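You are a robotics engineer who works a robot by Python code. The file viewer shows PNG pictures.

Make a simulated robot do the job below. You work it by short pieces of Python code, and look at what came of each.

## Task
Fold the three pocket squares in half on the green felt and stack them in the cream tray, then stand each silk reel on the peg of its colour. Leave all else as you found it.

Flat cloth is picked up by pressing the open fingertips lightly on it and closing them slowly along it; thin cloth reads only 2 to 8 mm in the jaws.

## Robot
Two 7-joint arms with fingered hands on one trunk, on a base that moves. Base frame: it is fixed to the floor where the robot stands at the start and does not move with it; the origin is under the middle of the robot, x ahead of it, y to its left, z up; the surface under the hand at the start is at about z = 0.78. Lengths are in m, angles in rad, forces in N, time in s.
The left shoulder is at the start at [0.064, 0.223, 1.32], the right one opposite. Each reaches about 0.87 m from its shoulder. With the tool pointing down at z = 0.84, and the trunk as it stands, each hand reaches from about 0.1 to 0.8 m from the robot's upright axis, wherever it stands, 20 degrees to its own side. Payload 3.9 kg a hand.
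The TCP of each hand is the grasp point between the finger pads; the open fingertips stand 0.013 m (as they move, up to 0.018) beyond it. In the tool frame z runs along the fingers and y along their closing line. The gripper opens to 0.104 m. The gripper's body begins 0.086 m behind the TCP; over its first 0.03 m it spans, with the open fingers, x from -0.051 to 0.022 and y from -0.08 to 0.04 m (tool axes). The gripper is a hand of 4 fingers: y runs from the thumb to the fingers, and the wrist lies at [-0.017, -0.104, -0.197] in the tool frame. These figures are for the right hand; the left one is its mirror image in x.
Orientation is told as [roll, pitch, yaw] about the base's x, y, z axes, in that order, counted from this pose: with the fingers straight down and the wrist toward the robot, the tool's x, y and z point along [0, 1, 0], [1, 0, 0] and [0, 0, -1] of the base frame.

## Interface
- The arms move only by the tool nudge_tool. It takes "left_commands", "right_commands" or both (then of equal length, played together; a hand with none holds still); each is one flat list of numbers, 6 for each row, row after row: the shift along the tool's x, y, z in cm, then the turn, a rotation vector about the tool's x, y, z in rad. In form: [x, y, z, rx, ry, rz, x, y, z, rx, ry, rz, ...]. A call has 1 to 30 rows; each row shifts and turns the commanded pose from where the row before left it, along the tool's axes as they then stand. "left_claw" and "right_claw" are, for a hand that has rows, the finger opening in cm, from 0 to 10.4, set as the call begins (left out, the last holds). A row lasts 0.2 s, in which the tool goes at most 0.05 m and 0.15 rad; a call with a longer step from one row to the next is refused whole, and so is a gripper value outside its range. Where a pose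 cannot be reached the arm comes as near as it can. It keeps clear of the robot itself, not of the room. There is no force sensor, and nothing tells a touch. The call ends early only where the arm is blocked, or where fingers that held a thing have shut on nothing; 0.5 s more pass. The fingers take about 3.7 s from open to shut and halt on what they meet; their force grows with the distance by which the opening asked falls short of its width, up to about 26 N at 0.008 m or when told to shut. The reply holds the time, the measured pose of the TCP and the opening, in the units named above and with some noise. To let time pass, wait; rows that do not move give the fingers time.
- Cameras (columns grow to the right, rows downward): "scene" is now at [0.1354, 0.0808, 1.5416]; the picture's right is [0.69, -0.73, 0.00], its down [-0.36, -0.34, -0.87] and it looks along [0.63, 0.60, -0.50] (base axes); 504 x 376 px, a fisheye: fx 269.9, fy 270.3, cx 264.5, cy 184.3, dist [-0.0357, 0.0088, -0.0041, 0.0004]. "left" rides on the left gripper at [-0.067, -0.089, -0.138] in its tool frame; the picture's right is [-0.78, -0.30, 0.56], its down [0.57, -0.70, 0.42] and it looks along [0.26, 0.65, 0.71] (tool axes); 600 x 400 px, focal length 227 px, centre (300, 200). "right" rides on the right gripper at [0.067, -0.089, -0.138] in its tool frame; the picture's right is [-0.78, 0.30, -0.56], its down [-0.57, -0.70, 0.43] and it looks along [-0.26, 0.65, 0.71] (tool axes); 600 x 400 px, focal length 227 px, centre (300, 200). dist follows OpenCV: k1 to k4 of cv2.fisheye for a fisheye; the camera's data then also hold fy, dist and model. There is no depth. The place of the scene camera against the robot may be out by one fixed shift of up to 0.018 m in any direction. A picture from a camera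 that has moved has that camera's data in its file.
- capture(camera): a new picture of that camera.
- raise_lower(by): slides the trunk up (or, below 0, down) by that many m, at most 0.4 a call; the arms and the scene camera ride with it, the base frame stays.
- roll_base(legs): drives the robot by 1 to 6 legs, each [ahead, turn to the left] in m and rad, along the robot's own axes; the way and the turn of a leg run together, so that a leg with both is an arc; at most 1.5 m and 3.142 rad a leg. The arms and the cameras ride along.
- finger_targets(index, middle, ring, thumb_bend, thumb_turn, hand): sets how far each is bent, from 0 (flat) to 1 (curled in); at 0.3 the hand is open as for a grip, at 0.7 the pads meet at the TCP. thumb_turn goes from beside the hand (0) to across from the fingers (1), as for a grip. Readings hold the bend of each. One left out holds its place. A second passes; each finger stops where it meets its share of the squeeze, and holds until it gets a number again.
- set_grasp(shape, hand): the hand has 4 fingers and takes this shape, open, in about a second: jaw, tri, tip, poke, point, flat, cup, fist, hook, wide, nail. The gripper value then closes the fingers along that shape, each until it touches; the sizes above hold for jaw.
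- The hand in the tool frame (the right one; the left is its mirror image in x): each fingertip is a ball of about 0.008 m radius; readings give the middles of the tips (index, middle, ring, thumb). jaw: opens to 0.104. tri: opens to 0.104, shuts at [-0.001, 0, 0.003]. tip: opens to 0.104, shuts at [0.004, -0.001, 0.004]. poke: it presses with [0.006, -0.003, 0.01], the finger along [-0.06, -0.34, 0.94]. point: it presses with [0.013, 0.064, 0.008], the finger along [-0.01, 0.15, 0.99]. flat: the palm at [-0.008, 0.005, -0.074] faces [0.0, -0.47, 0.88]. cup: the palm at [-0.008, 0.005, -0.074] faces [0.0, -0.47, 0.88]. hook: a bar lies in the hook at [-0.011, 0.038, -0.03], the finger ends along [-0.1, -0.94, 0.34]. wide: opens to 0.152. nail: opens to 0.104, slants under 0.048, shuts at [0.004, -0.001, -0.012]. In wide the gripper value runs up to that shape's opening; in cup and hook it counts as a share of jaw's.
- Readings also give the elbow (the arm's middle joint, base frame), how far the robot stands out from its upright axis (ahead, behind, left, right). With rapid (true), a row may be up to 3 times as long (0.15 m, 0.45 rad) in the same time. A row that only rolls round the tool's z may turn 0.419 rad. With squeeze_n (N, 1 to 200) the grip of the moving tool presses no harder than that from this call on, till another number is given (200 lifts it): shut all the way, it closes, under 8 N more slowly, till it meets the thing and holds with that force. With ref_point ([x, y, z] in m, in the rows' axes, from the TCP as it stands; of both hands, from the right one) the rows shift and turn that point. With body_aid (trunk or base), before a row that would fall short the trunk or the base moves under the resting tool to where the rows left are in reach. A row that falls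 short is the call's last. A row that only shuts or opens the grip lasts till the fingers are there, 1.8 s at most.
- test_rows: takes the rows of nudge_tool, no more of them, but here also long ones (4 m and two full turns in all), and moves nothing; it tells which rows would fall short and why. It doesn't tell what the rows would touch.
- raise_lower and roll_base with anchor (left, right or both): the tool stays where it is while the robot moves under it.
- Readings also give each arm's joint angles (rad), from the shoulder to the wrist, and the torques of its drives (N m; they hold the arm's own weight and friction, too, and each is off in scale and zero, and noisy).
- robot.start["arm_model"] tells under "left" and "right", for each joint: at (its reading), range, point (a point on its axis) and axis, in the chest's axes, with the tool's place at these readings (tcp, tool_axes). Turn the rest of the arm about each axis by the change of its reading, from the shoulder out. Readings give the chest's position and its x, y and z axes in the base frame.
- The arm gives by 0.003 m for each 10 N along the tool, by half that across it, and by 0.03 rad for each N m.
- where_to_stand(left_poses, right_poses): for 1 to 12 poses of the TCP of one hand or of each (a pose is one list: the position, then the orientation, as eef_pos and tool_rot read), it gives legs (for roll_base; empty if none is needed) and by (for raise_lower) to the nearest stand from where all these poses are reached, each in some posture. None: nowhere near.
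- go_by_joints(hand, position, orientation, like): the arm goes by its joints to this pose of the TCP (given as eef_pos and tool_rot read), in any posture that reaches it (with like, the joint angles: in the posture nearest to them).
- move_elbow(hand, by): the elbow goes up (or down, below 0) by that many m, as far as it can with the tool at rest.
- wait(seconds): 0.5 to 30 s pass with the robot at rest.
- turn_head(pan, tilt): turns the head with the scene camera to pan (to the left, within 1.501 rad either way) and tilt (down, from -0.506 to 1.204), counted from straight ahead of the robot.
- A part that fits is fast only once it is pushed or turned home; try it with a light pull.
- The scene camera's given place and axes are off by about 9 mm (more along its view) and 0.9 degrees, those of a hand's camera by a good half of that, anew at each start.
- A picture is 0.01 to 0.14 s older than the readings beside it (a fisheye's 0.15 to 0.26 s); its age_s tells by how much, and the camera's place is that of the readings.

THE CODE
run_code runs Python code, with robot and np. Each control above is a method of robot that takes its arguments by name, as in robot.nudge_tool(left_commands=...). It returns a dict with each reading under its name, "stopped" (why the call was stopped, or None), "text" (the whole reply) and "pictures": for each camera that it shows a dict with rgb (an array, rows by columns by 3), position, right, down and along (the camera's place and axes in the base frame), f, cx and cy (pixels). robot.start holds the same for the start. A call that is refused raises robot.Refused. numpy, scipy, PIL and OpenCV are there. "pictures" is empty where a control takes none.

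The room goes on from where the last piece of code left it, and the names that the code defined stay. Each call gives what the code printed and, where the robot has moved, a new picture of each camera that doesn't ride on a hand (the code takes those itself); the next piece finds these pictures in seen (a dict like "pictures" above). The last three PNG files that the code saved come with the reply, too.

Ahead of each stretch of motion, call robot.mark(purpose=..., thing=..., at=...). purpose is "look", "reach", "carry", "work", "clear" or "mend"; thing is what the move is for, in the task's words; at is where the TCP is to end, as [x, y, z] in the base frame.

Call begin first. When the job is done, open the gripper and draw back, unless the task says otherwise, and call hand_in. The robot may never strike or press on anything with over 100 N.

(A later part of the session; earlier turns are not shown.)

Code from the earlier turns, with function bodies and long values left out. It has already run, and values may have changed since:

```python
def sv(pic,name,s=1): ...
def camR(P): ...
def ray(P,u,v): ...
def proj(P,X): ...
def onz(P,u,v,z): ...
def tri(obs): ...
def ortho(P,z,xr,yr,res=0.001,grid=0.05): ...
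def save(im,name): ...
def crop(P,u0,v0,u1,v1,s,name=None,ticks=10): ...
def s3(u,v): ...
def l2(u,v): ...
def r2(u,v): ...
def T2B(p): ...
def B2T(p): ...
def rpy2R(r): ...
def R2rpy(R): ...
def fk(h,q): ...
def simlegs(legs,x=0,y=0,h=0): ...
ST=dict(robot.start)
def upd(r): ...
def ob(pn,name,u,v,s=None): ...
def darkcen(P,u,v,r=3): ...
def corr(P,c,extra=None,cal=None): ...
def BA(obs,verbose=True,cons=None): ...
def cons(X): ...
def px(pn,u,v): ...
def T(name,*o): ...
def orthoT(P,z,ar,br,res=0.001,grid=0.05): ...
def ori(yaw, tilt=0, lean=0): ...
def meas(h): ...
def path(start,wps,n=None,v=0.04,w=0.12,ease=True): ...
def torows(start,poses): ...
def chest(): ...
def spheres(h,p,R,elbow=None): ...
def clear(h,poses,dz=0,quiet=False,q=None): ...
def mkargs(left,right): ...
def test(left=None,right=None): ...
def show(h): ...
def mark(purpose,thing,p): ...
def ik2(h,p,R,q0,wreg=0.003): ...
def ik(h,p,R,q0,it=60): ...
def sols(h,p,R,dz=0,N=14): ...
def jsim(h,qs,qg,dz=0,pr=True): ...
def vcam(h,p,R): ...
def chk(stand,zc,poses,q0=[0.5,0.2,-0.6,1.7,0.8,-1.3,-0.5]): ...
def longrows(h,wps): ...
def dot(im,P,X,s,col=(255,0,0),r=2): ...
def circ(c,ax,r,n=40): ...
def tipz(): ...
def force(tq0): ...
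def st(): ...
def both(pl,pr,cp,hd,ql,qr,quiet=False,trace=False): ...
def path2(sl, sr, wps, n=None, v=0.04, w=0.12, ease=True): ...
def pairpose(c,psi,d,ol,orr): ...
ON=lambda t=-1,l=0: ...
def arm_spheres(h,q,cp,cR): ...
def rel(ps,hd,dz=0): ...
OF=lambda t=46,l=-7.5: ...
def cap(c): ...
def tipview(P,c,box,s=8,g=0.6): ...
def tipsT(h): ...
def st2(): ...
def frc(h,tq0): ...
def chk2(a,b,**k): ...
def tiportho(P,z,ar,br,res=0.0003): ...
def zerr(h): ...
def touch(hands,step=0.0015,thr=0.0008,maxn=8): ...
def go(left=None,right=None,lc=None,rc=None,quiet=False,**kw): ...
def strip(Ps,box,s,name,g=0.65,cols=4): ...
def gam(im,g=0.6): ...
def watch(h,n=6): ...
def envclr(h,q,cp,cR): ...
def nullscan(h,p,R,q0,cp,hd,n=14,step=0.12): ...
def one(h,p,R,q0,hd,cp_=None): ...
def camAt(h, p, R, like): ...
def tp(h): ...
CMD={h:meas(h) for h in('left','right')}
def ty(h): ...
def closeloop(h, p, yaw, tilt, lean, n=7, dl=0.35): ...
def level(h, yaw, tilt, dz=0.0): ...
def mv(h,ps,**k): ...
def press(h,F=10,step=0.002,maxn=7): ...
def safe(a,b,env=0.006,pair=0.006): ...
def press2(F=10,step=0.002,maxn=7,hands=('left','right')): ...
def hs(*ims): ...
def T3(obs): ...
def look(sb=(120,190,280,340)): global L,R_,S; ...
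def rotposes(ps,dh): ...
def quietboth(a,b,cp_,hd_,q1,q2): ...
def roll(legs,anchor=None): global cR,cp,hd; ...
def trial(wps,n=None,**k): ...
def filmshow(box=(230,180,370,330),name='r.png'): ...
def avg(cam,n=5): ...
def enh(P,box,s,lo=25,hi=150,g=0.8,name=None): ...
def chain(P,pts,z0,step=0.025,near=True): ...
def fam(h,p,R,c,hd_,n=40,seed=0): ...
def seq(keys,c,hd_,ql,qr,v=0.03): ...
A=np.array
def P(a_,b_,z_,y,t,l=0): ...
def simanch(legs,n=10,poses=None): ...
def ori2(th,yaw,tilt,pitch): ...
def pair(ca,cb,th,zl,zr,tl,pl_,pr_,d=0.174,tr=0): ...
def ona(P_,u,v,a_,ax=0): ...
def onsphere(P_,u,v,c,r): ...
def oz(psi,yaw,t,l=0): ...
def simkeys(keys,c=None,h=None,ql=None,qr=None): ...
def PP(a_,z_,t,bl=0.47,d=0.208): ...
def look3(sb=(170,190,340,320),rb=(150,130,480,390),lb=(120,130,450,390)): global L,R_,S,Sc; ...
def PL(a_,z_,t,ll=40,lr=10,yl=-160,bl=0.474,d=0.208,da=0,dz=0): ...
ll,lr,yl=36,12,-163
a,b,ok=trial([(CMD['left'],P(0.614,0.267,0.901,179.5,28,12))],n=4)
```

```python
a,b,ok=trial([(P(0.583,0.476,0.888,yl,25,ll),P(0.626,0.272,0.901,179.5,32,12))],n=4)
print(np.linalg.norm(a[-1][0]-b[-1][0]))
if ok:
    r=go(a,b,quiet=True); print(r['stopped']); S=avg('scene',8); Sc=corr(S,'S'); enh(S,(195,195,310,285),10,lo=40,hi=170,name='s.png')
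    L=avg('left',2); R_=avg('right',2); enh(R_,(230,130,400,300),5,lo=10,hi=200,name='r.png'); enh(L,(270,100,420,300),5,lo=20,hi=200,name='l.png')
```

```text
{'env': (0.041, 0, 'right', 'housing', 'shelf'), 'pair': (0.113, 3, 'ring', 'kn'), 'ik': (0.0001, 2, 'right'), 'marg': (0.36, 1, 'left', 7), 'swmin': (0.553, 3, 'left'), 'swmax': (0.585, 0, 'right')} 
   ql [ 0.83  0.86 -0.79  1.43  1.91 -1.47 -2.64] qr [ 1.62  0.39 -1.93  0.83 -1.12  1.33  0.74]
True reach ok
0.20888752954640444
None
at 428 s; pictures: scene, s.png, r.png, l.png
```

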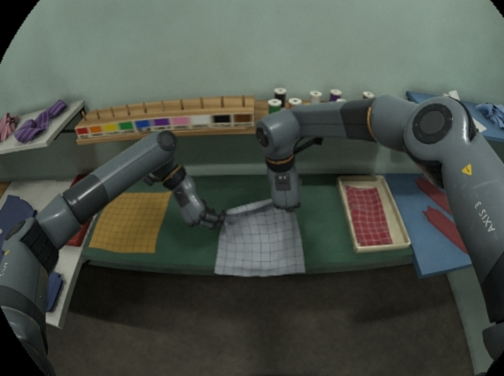

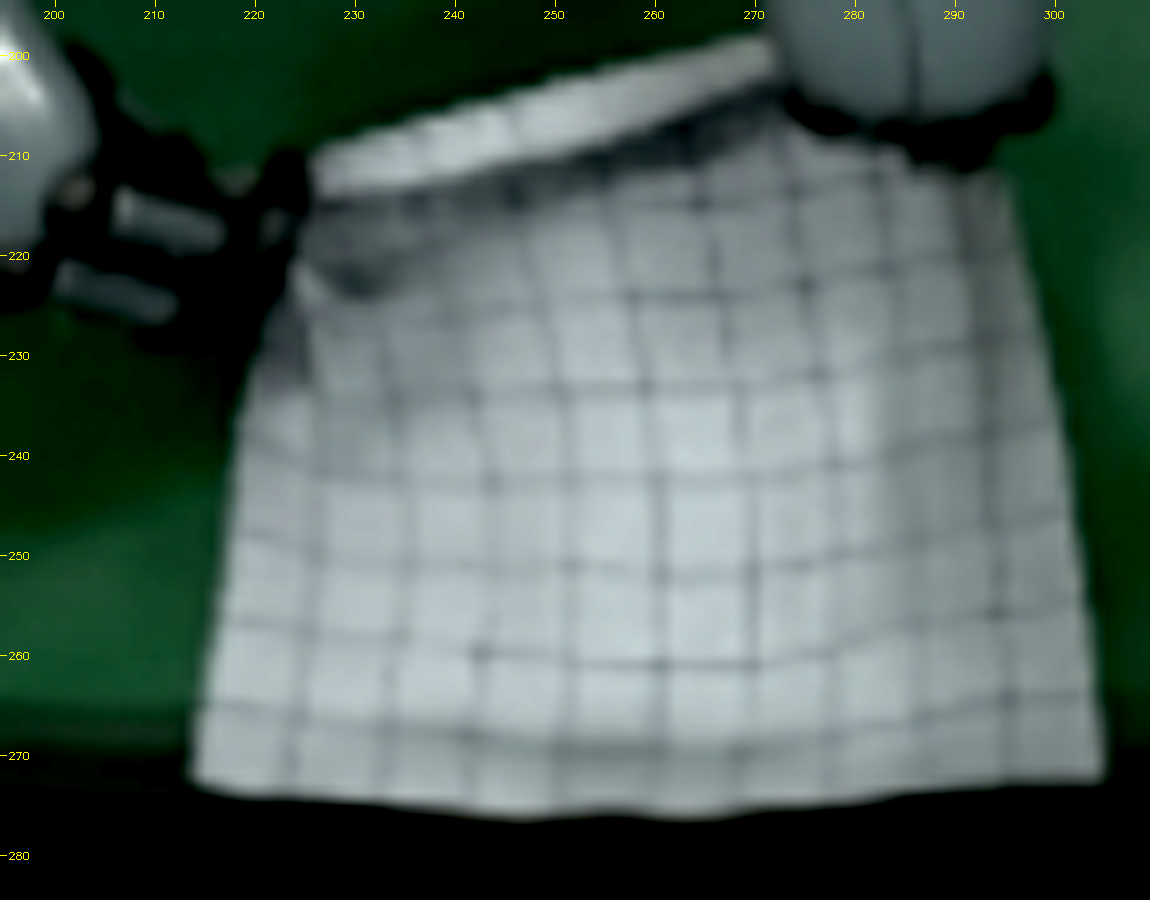

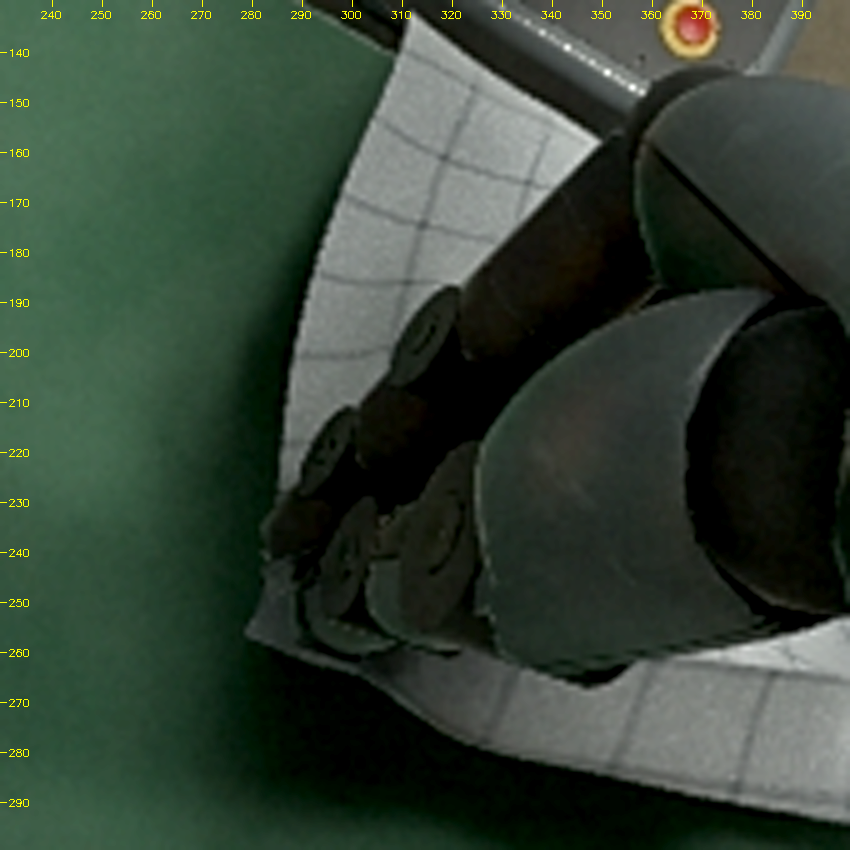

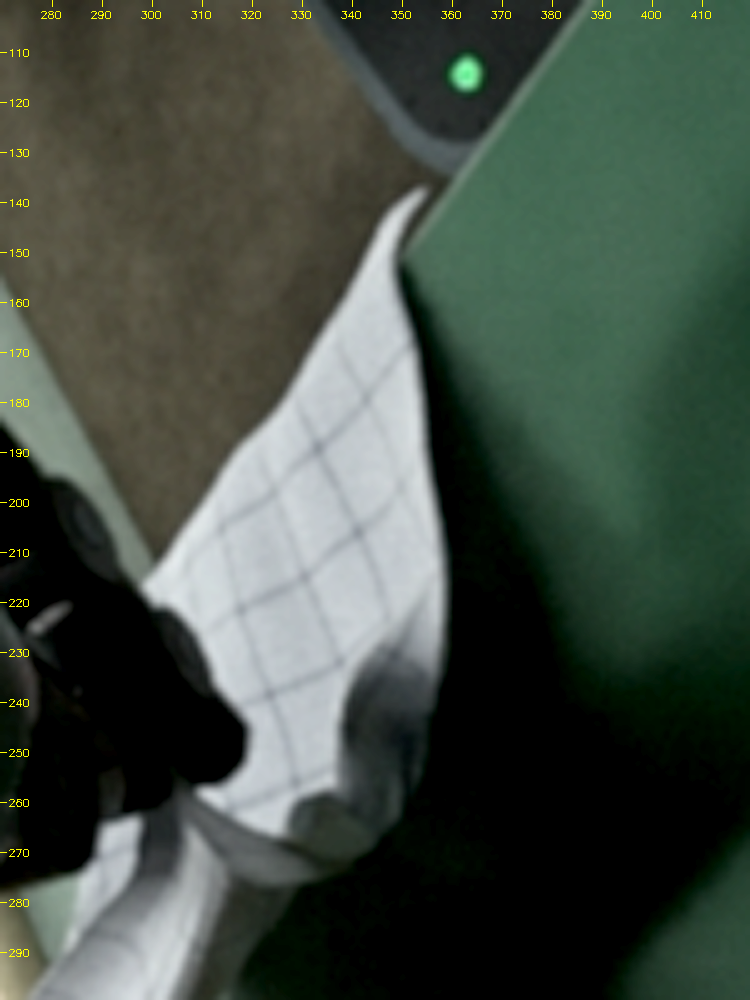

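```python
wps=[(P(0.582,0.474,0.866,yl,32,ll),P(0.607,0.266,0.872,179.5,38,12)),
     (P(0.548,0.472,0.846,yl,44,ll-2),P(0.558,0.262,0.85,179.5,47,12)),
     (P(0.516,0.471,0.826,yl-2,54,ll-4),P(0.518,0.261,0.828,179.5,55,11)),
     (P(0.497,0.471,0.809,yl-4,60,ll-6),P(0.497,0.261,0.809,179.5,60,10))]
a,b,ok=trial(wps,n=14)
if ok:
    mark('work','fold the grey pocket square',A([0.497,0.261,0.809]))
    r=go(a,b,quiet=True); print(r['stopped']); S=avg('scene',8); Sc=corr(S,'S'); enh(S,(195,205,320,295),10,lo=30,hi=170,name='s.png')
    L=avg('left',2); R_=avg('right',2); enh(R_,(200,170,500,400),4,lo=10,hi=200,name='r.png'); enh(L,(180,170,420,400),4,lo=20,hi=200,name='l.png')
```

```text
{'env': (0.031, 13, 'right', 'ring', 'table'), 'pair': (0.114, 0, 'ring', 'kn'), 'ik': (0.0001, 3, 'right'), 'marg': (0.32, 2, 'left', 7), 'swmin': (0.405, 13, 'left'), 'swmax': (0.579, 0, 'right')} 
   ql [ 0.32  1.12 -0.94  2.12  0.96 -0.73 -2.41] qr [ 1.49  0.6  -1.91  1.7  -2.13  1.05  1.79]
True reach ok
None
at 431 s; pictures: scene, s.png, r.png, l.png
```

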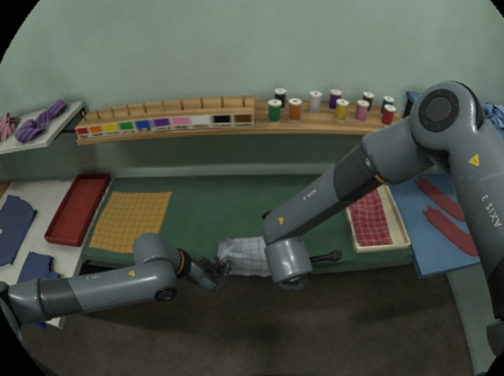

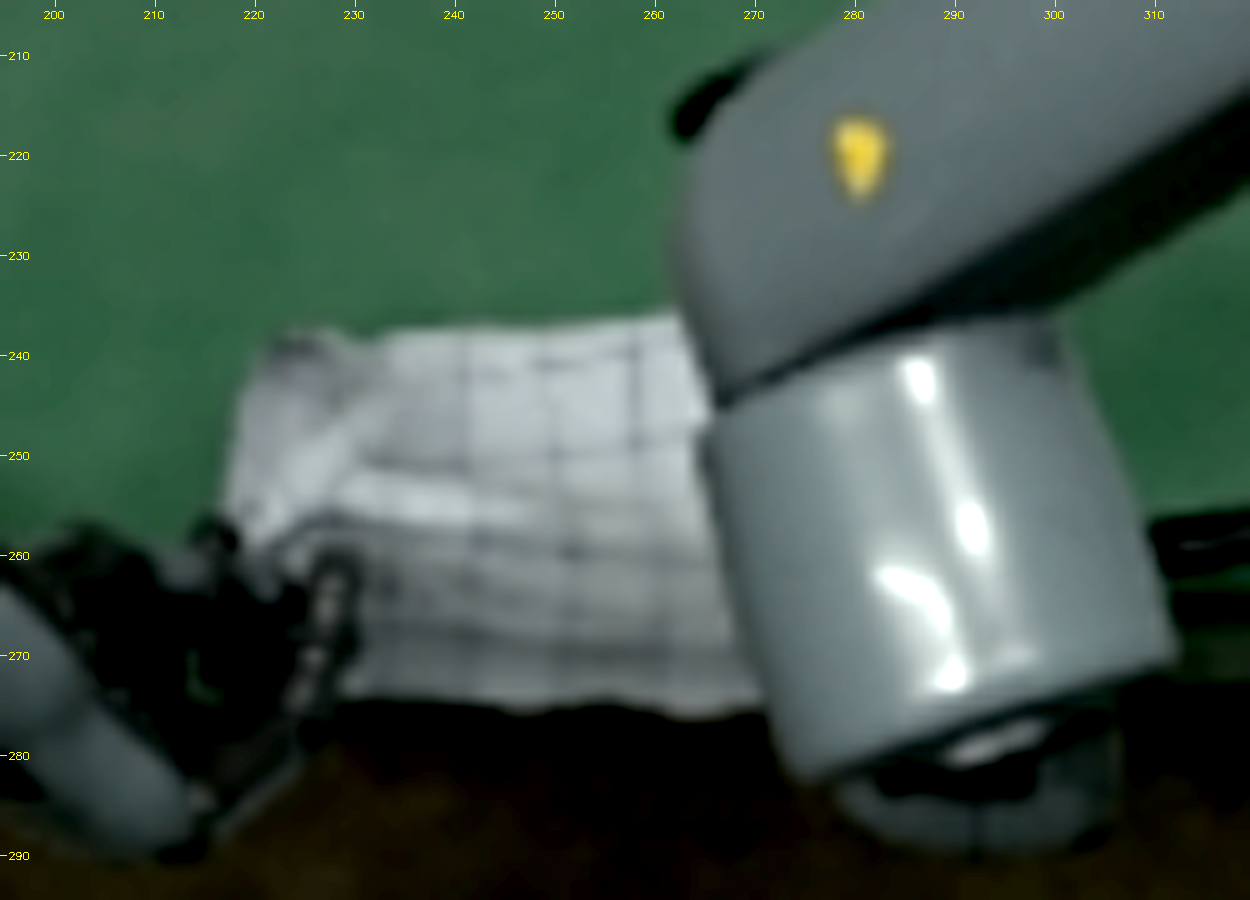

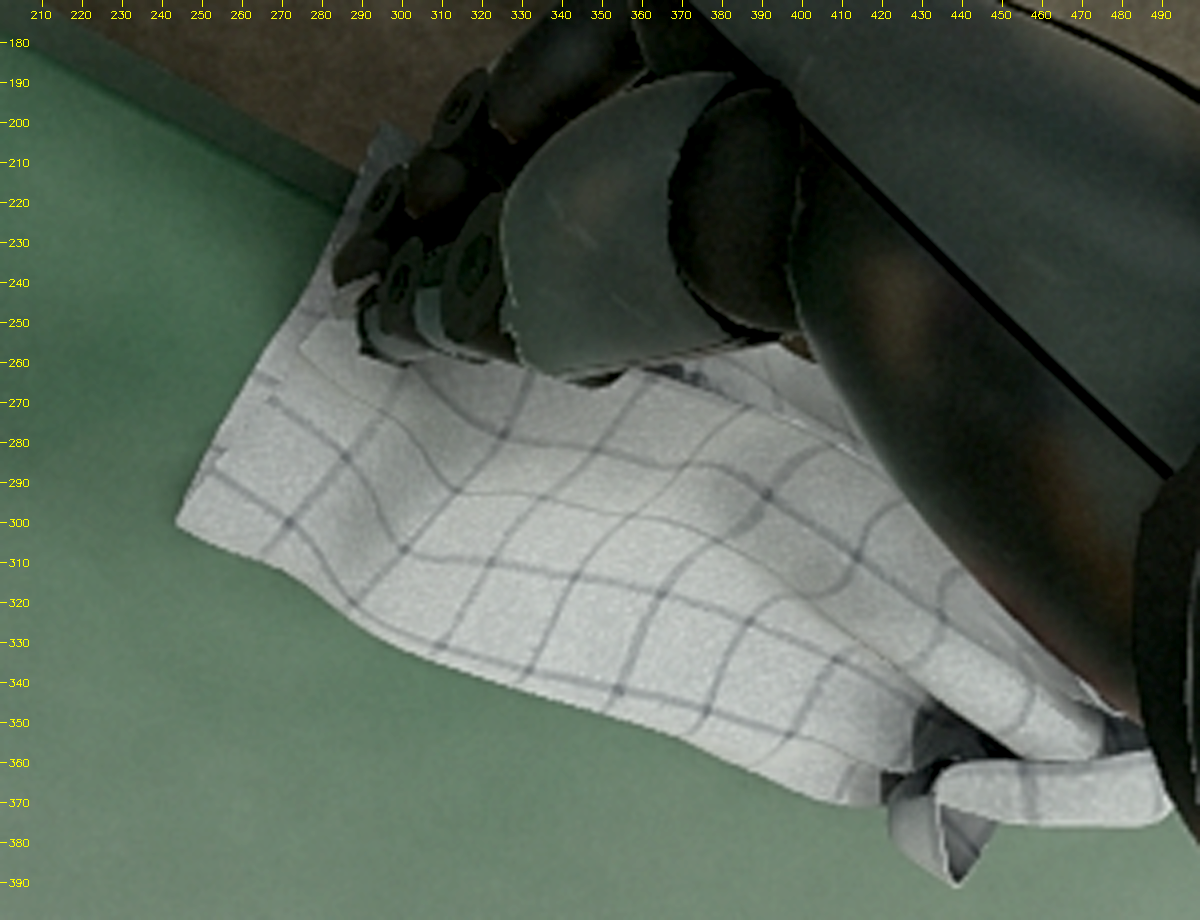

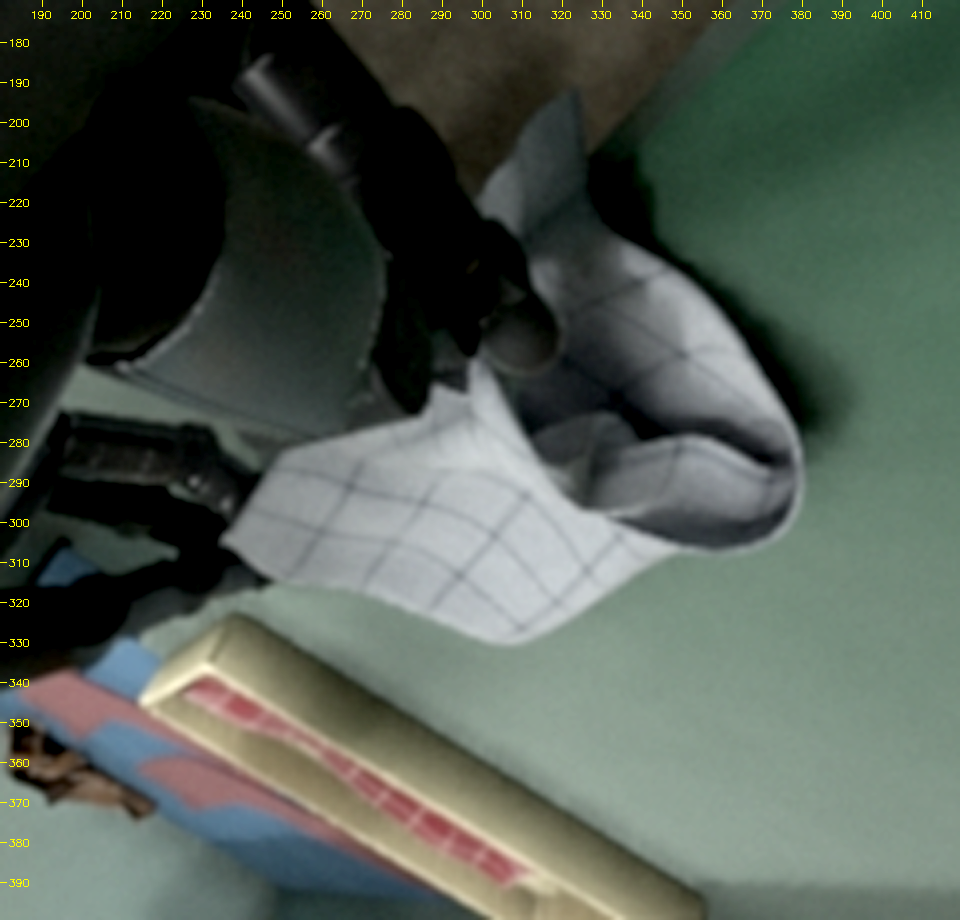

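```python
a,b,ok=trial([(P(0.485,0.473,0.803,yl-4,62,ll-8),P(0.490,0.260,0.803,179.5,62,8))],n=3)
if ok:
    r=go(a,b,quiet=True); print(r['stopped'])
    mark('clear','grey pocket square',A([0.445,0.26,0.795]))
    r=go([CMD['left']],[CMD['right']],lc=2.4,rc=2.4,quiet=True); print(r['stopped'],ST['left_grip_width'],ST['right_grip_width'],ST['time'])
    S=avg('scene',4); Sc=corr(S,'S'); enh(S,(195,205,320,295),10,lo=30,hi=170,name='s.png')
    L=avg('left',2); R_=avg('right',2); enh(R_,(200,170,500,400),4,lo=10,hi=200,name='r.png'); enh(L,(180,170,420,400),4,lo=20,hi=200,name='l.png')
```

```text
{'env': (0.032, 0, 'right', 'ring', 'table'), 'pair': (0.119, 0, 'ring', 'kn'), 'ik': (0.0002, 0, 'right'), 'marg': (0.36, 2, 'left', 4), 'swmin': (0.393, 2, 'left'), 'swmax': (0.43, 0, 'right')} 
   ql [ 0.35  1.17 -1.07  2.15  0.78 -0.63 -2.24] qr [ 1.64  0.5  -2.1   1.72 -2.12  0.91  1.97]
True reach ok
None
None 0.0258 0.0254 433.3
at 433 s; pictures: scene, s.png, r.png, l.png
```

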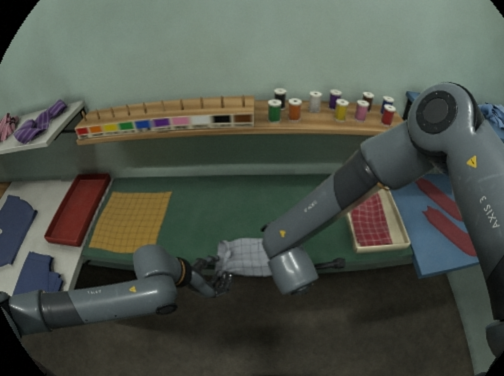

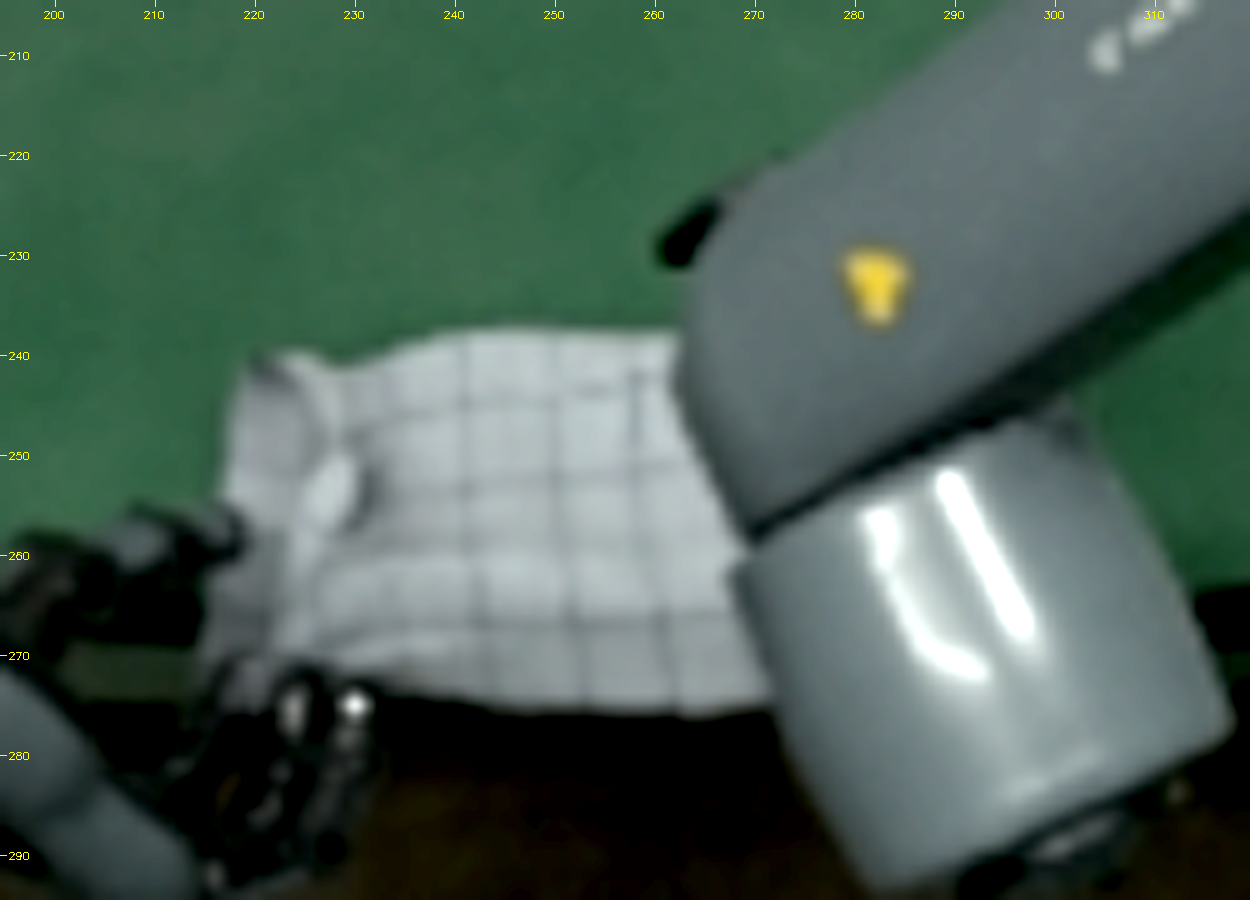

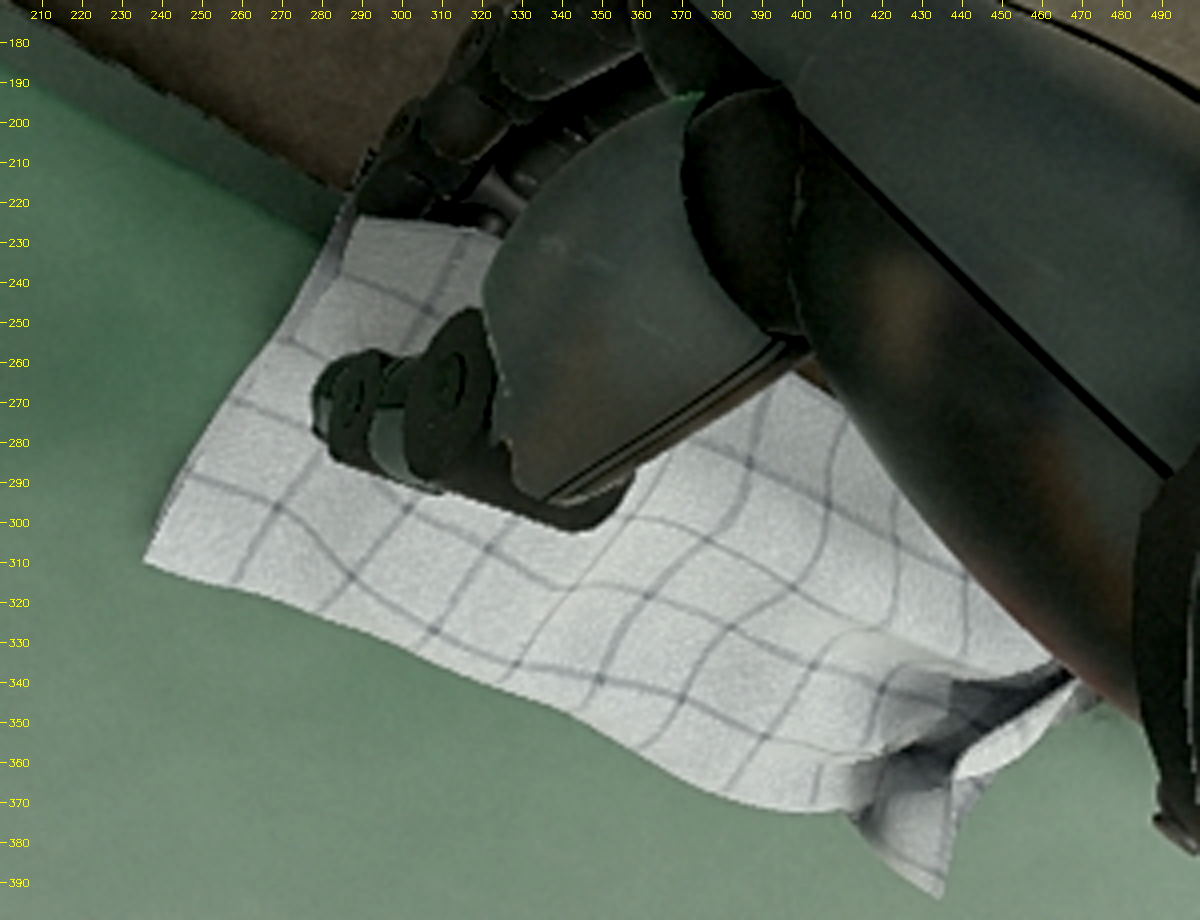

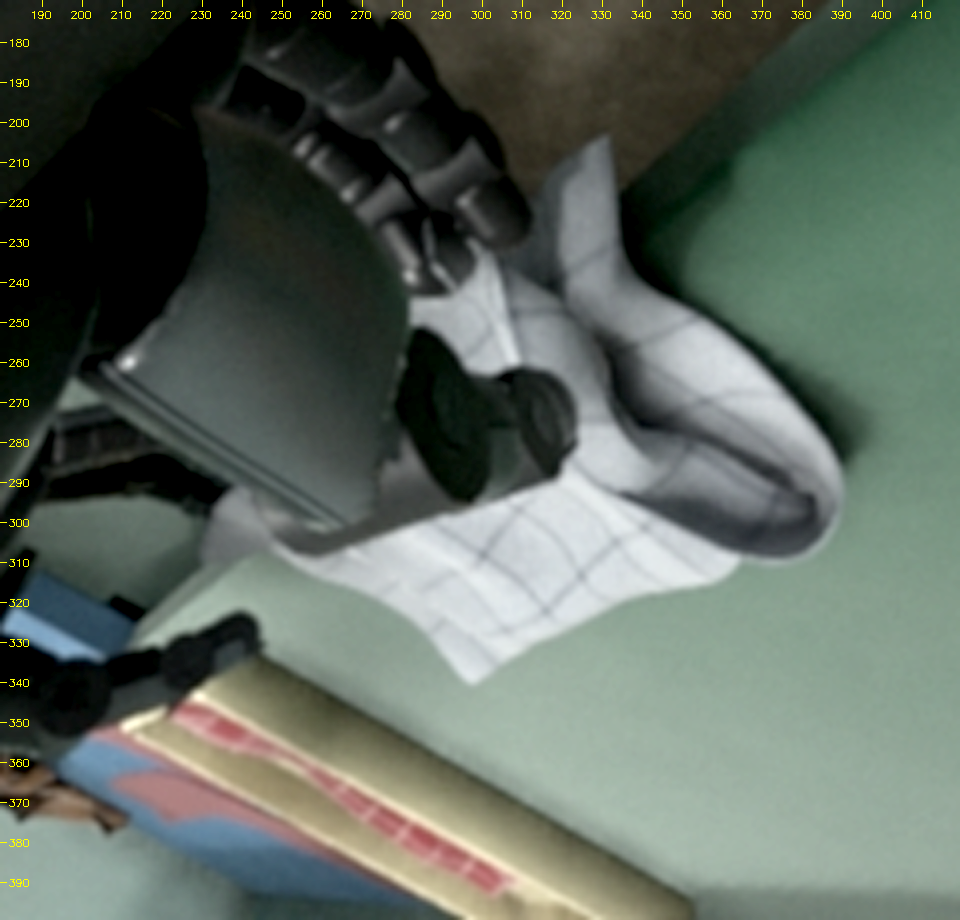

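```python
a,b,ok=trial([(P(0.440,0.482,0.800,yl-4,62,ll-8),P(0.448,0.259,0.792,179.5,64,4))],n=5)
if ok:
    r=go(a,b,quiet=True); print(r['stopped'])
    S=avg('scene',4); Sc=corr(S,'S'); enh(S,(195,205,320,295),10,lo=30,hi=170,name='s.png')
    L=avg('left',2); R_=avg('right',2); enh(R_,(200,170,500,400),4,lo=10,hi=200,name='r.png'); enh(L,(180,170,420,400),4,lo=20,hi=200,name='l.png')
```

```text
{'env': (0.038, 0, 'right', 'ring', 'table'), 'pair': (0.123, 0, 'ring', 'kn'), 'ik': (0.0002, 0, 'right'), 'marg': (0.26, 4, 'left', 4), 'swmin': (0.362, 4, 'left'), 'swmax': (0.421, 0, 'right')} 
   ql [ 0.23  1.25 -1.07  2.25  0.64 -0.59 -2.16] qr [ 1.58  0.53 -2.09  1.88 -2.34  0.98  2.12]
True reach ok
None
at 435 s; pictures: scene, s.png, r.png, l.png
```

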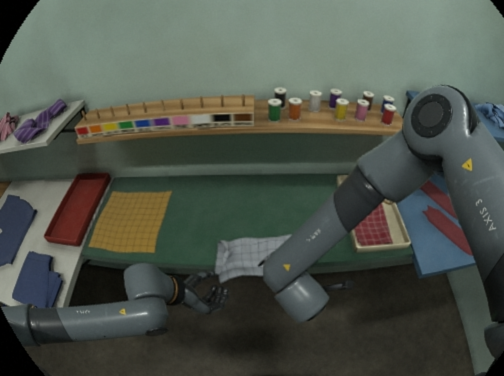

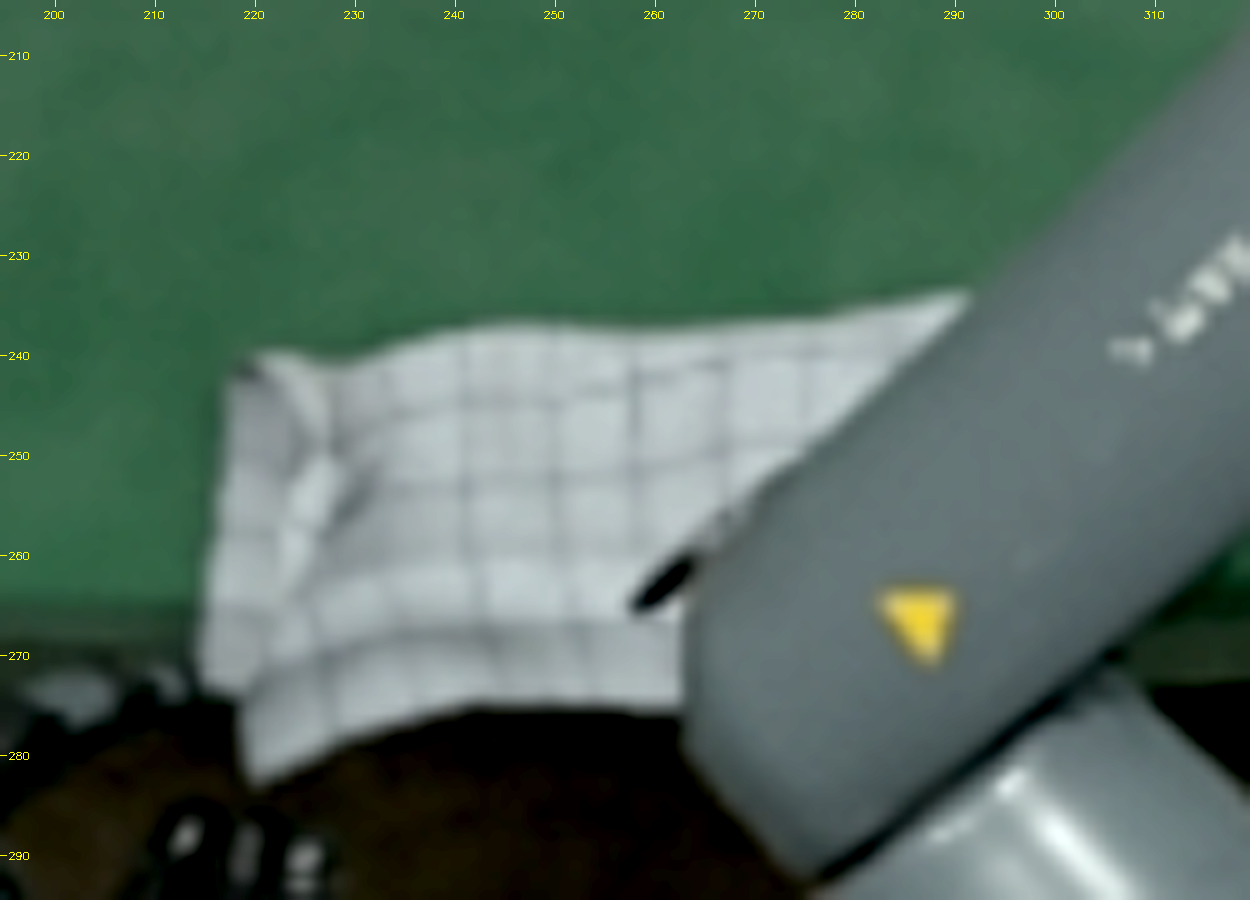

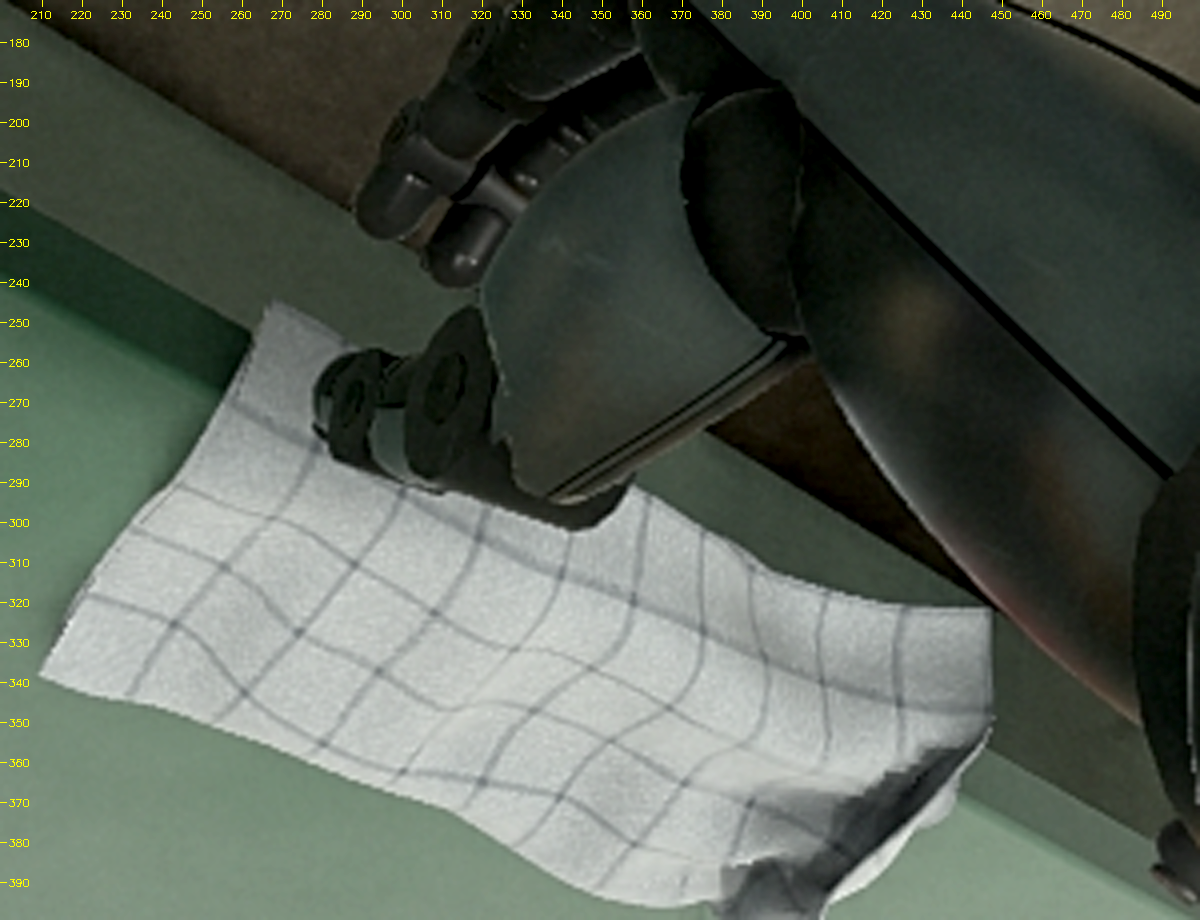

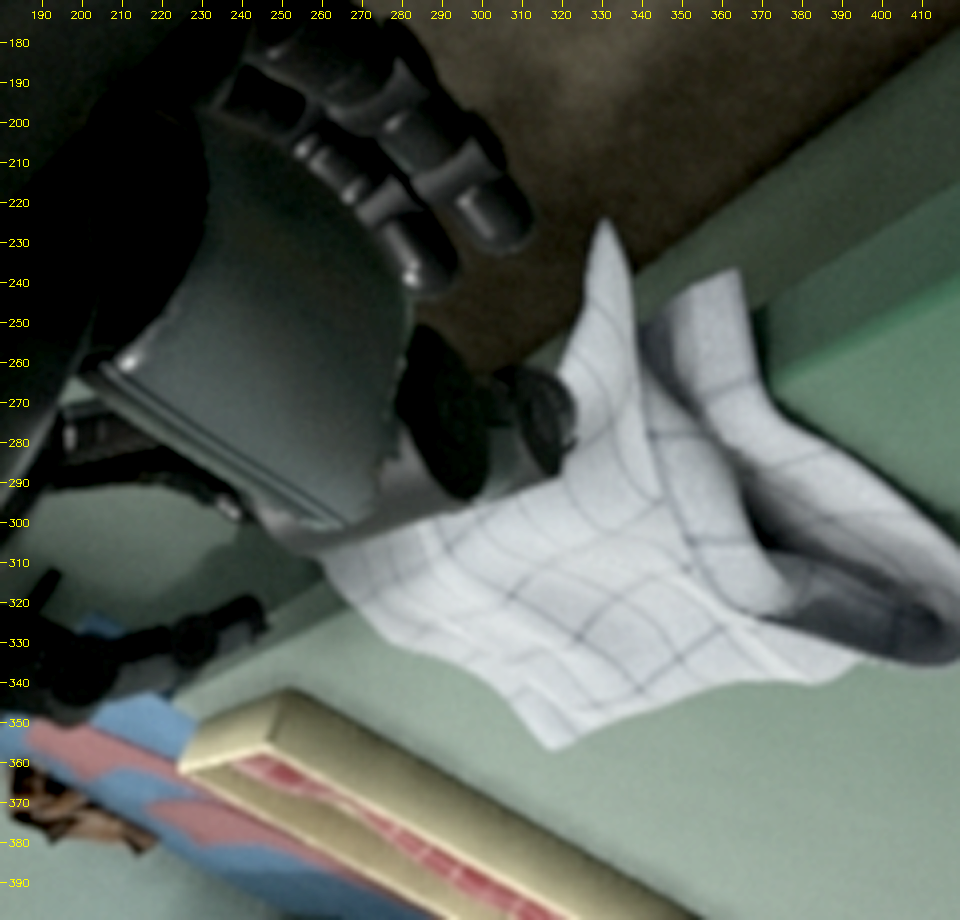

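```python
for nm,o in (('upL',[(Sc,220,283.5),(L,331,224)]),('upL',[(R_,447,321),(L,331,224)]),('loL',[(Sc,214.5,273.5),(L,364,237)]),('line1',[(R_,448,348),(L,338,262)]),('line1s',[(Sc,221,272),(L,338,262)]),('line2',[(Sc,222.5,262),(L,342,279)]),('l3',[(Sc,224,250),(L,352,305)]),('loop',[(Sc,219,239.5),(L,415,334)])):
    X,r=tri(o); print(nm,B2T(X).round(3),r)
print([ona(L,*uv,0.782,2).round(3) for uv in ((368,264),(386,283),(404,296),(420,310),(375,312),(410,325))])
print('right corner',[ona(R_,268,245,z,2).round(3) for z in(0.755,0.76,0.765)],ona(R_,257,269,0.783,2).round(3),ona(R_,209,338,0.785,2).round(3), 'edge',ona(R_,256,267,0.778,2).round(3))
Ll=avg('left',3); enh(Ll,(310,200,450,360),7,lo=20,hi=200,name='l.png')
print(ST['left_fingertips'])
```

```text
upL [0.465 0.47  0.748] [0.0028, 0.0028]
upL [0.464 0.473 0.751] [0.0025, 0.0025]
loL [0.492 0.487 0.756] [0.0031, 0.0031]
line1 [0.479 0.47  0.78 ] [0.006, 0.006]
line1s [0.484 0.465 0.779] [0.0025, 0.0025]
line2 [0.501 0.46  0.791] [0.0041, 0.0041]
l3 [0.524 0.454 0.807] [0.0088, 0.0088]
loop [0.567 0.473 0.807] [0.0004, 0.0004]
[array([0.502, 0.487, 0.782]), array([0.529, 0.479, 0.782]), array([0.552, 0.477, 0.782]), array([0.575, 0.473, 0.782]), array([0.56 , 0.43 , 0.782]), array([0.594, 0.443, 0.782])]
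right corner [array([0.492, 0.247, 0.755]), array([0.488, 0.246, 0.76 ]), array([0.484, 0.244, 0.765])] [0.499 0.246 0.783] [0.61  0.252 0.785] edge [0.502 0.245 0.778]
[[-0.0092, 0.0202, 0.0038], [0.012, 0.0201, 0.0048], [0.0304, 0.02, 0.0011], [0.0, -0.0224, 0.0025]]
at 435 s; pictures: l.png
```

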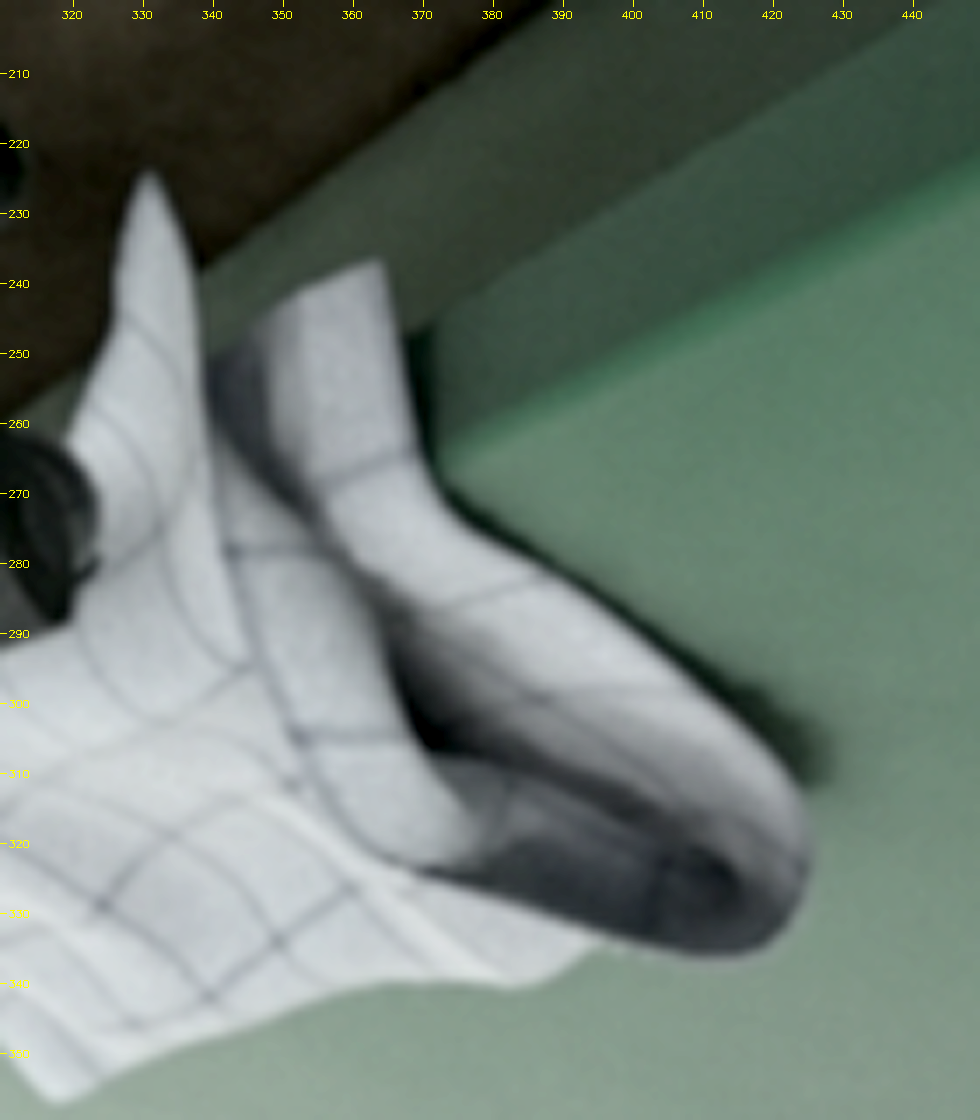

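```python
Rs=ori(-90,6,-12)
tipL=A([0.012,0.041,0.007])
def tcp_for(tip,R,t=tipL): return A(tip)-R@t
ps=tcp_for([0.546,0.432,0.83],Rs); print(ps)
keys=[(CMD['left'],CMD['right']),
 (P(0.445,0.50,0.84,-150,45,15),P(0.452,0.261,0.780,179.5,66,0)),
 (P(0.49,0.49,0.85,-118,24,0),P(0.475,0.261,0.774,179.5,66,0)),
 ((ps,Rs),P(0.502,0.261,0.774,179.5,66,0)),
 ((tcp_for([0.546,0.47,0.795],Rs),Rs),P(0.484,0.261,0.779,179.5,66,0)),
 (P(0.50,0.51,0.85,-50,35,0),P(0.484,0.261,0.779,179.5,66,0)),
 (P(0.44,0.48,0.80,-10,70,0),P(0.484,0.261,0.779,179.5,66,0)),
 (P(0.484,0.47,0.778,0,80,0),P(0.484,0.261,0.779,179.5,66,0))]
simkeys(keys)
# front face from the right camera: top and bottom edges
for uv in ((200,241),(230,255)): print(ona(R_,*uv,0.778,2).round(4))
for uv in ((215,175),(280,216)): print(ona(R_,*uv,0.75,2).round(4))
for uv in ((200,216),(250,247)): print([ona(R_,*uv,a_).round(4) for a_ in (0.497,0.502)])
```

```text
[0.5325 0.4706 0.844 ]
[0.445 0.5   0.84 ] [0.452 0.261 0.78 ] (0.07, 8, 'right', 'ring', 'table') 0.136 0.0002 (0.19, 6, 'left', 4) 0.357 0.396 
     [ 0.33  1.31 -0.88  2.32  1.19 -0.83 -1.92] [ 1.49  0.58 -2.04  1.89 -2.48  0.99  2.08]
[0.49 0.49 0.85] [0.475 0.261 0.774] (0.047, 10, 'right', 'ring', 'table') 0.125 0.0 (0.2, 0, 'left', 4) 0.361 0.423 
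     [ 0.48  1.1  -0.79  2.08  1.39 -1.03 -1.31] [ 1.4   0.63 -1.96  1.81 -2.48  0.98  1.94]
[0.5325 0.4706 0.844 ] [0.502 0.261 0.774] (0.02, 8, 'right', 'ring', 'table') 0.128 0.0 (0.38, 0, 'right', 5) 0.413 0.475 
     [ 0.65  0.89 -0.85  1.84  1.26 -1.17 -0.7 ] [ 1.38  0.64 -1.92  1.73 -2.44  0.93  1.84]
[0.5325 0.5086 0.809 ] [0.484 0.261 0.779] (0.02, 0, 'right', 'ring', 'table') 0.129 0.0 (0.41, 2, 'right', 5) 0.416 0.488 
     [ 0.58  0.92 -0.85  1.78  1.28 -1.11 -0.82] [ 1.4   0.64 -1.94  1.8  -2.46  0.97  1.9 ]
[0.5  0.51 0.85] [0.484 0.261 0.779] (0.038, 0, 'right', 'ring', 'table') 0.156 0.0 (0.35, 10, 'left', 4) 0.369 0.488 
     [-0.25  0.73 -0.47  2.16  0.24 -0.44 -0.22] [ 1.4   0.64 -1.94  1.8  -2.46  0.97  1.9 ]
[0.44 0.48 0.8 ] [0.484 0.261 0.779] (0.038, 0, 'right', 'ring', 'table') 0.137 0.0 (0.35, 0, 'left', 4) 0.369 0.48 
     [-0.58  0.03 -0.44  1.66  0.14  0.75 -0.47] [ 1.4   0.64 -1.94  1.8  -2.46  0.97  1.9 ]
[0.484 0.47  0.778] [0.484 0.261 0.779] (0.038, 0, 'right', 'ring', 'table') 0.108 0.0 (0.4, 0, 'right', 5) 0.415 0.557 
     [-0.28 -0.   -0.46  1.27  0.32  1.1  -0.43] [ 1.4   0.64 -1.94  1.8  -2.46  0.97  1.9 ]
[0.5066 0.1917 0.778 ]
[0.5044 0.2197 0.778 ]
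[0.4596 0.1714 0.75  ]
[0.4602 0.2397 0.75  ]
[array([0.497 , 0.1793, 0.7612]), array([0.502 , 0.1785, 0.7549])]
[array([0.497 , 0.2321, 0.7644]), array([0.502 , 0.2333, 0.7582])]
at 435 s; pictures: none, as the robot has not moved
```

```python
wps=[(P(0.452,0.50,0.84,-150,45,15),P(0.450,0.261,0.780,179.5,66,0)),
 (P(0.49,0.49,0.855,-118,24,0),P(0.470,0.261,0.773,179.5,66,0)),
 ((ps,Rs),P(0.503,0.261,0.773,179.5,66,0))]
a,b,ok=trial(wps,n=20)
if ok:
    mark('reach','folded grey pocket square',A([0.503,0.261,0.773]))
    r=go(a,b,lc=6.6,rc=5.6,quiet=True); print(r['stopped'],meas('right')[0],tipsT('right'),tipsT('left'))
    S=avg('scene',4); Sc=corr(S,'S'); enh(S,(195,205,320,295),10,lo=30,hi=170,name='s.png')
    L=avg('left',2); R_=avg('right',2); enh(R_,(220,160,400,320),6,lo=10,hi=200,name='r.png'); enh(L,(200,150,420,380),5,lo=20,hi=200,name='l.png')
```

```text
{'env': (0.019, 19, 'right', 'ring', 'table'), 'pair': (0.124, 9, 'kn', 'housing'), 'ik': (0.0002, 0, 'right'), 'marg': (0.19, 3, 'left', 4), 'swmin': (0.355, 2, 'left'), 'swmax': (0.475, 19, 'left')} 
   ql [ 0.66  0.9  -0.86  1.85  1.26 -1.16 -0.7 ] qr [ 1.39  0.63 -1.93  1.73 -2.43  0.93  1.84]
True reach ok
None [0.5027 0.2607 0.7738] [[0.4924 0.251  0.7402]
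 [0.4916 0.2724 0.7399]
 [0.4879 0.2946 0.7413]
 [0.521  0.2597 0.8069]] [[0.5243 0.4341 0.8295]
 [0.5448 0.4325 0.8325]
 [0.5669 0.4314 0.8376]
 [0.5325 0.5134 0.8489]]
at 439 s; pictures: scene, s.png, r.png, l.png
```

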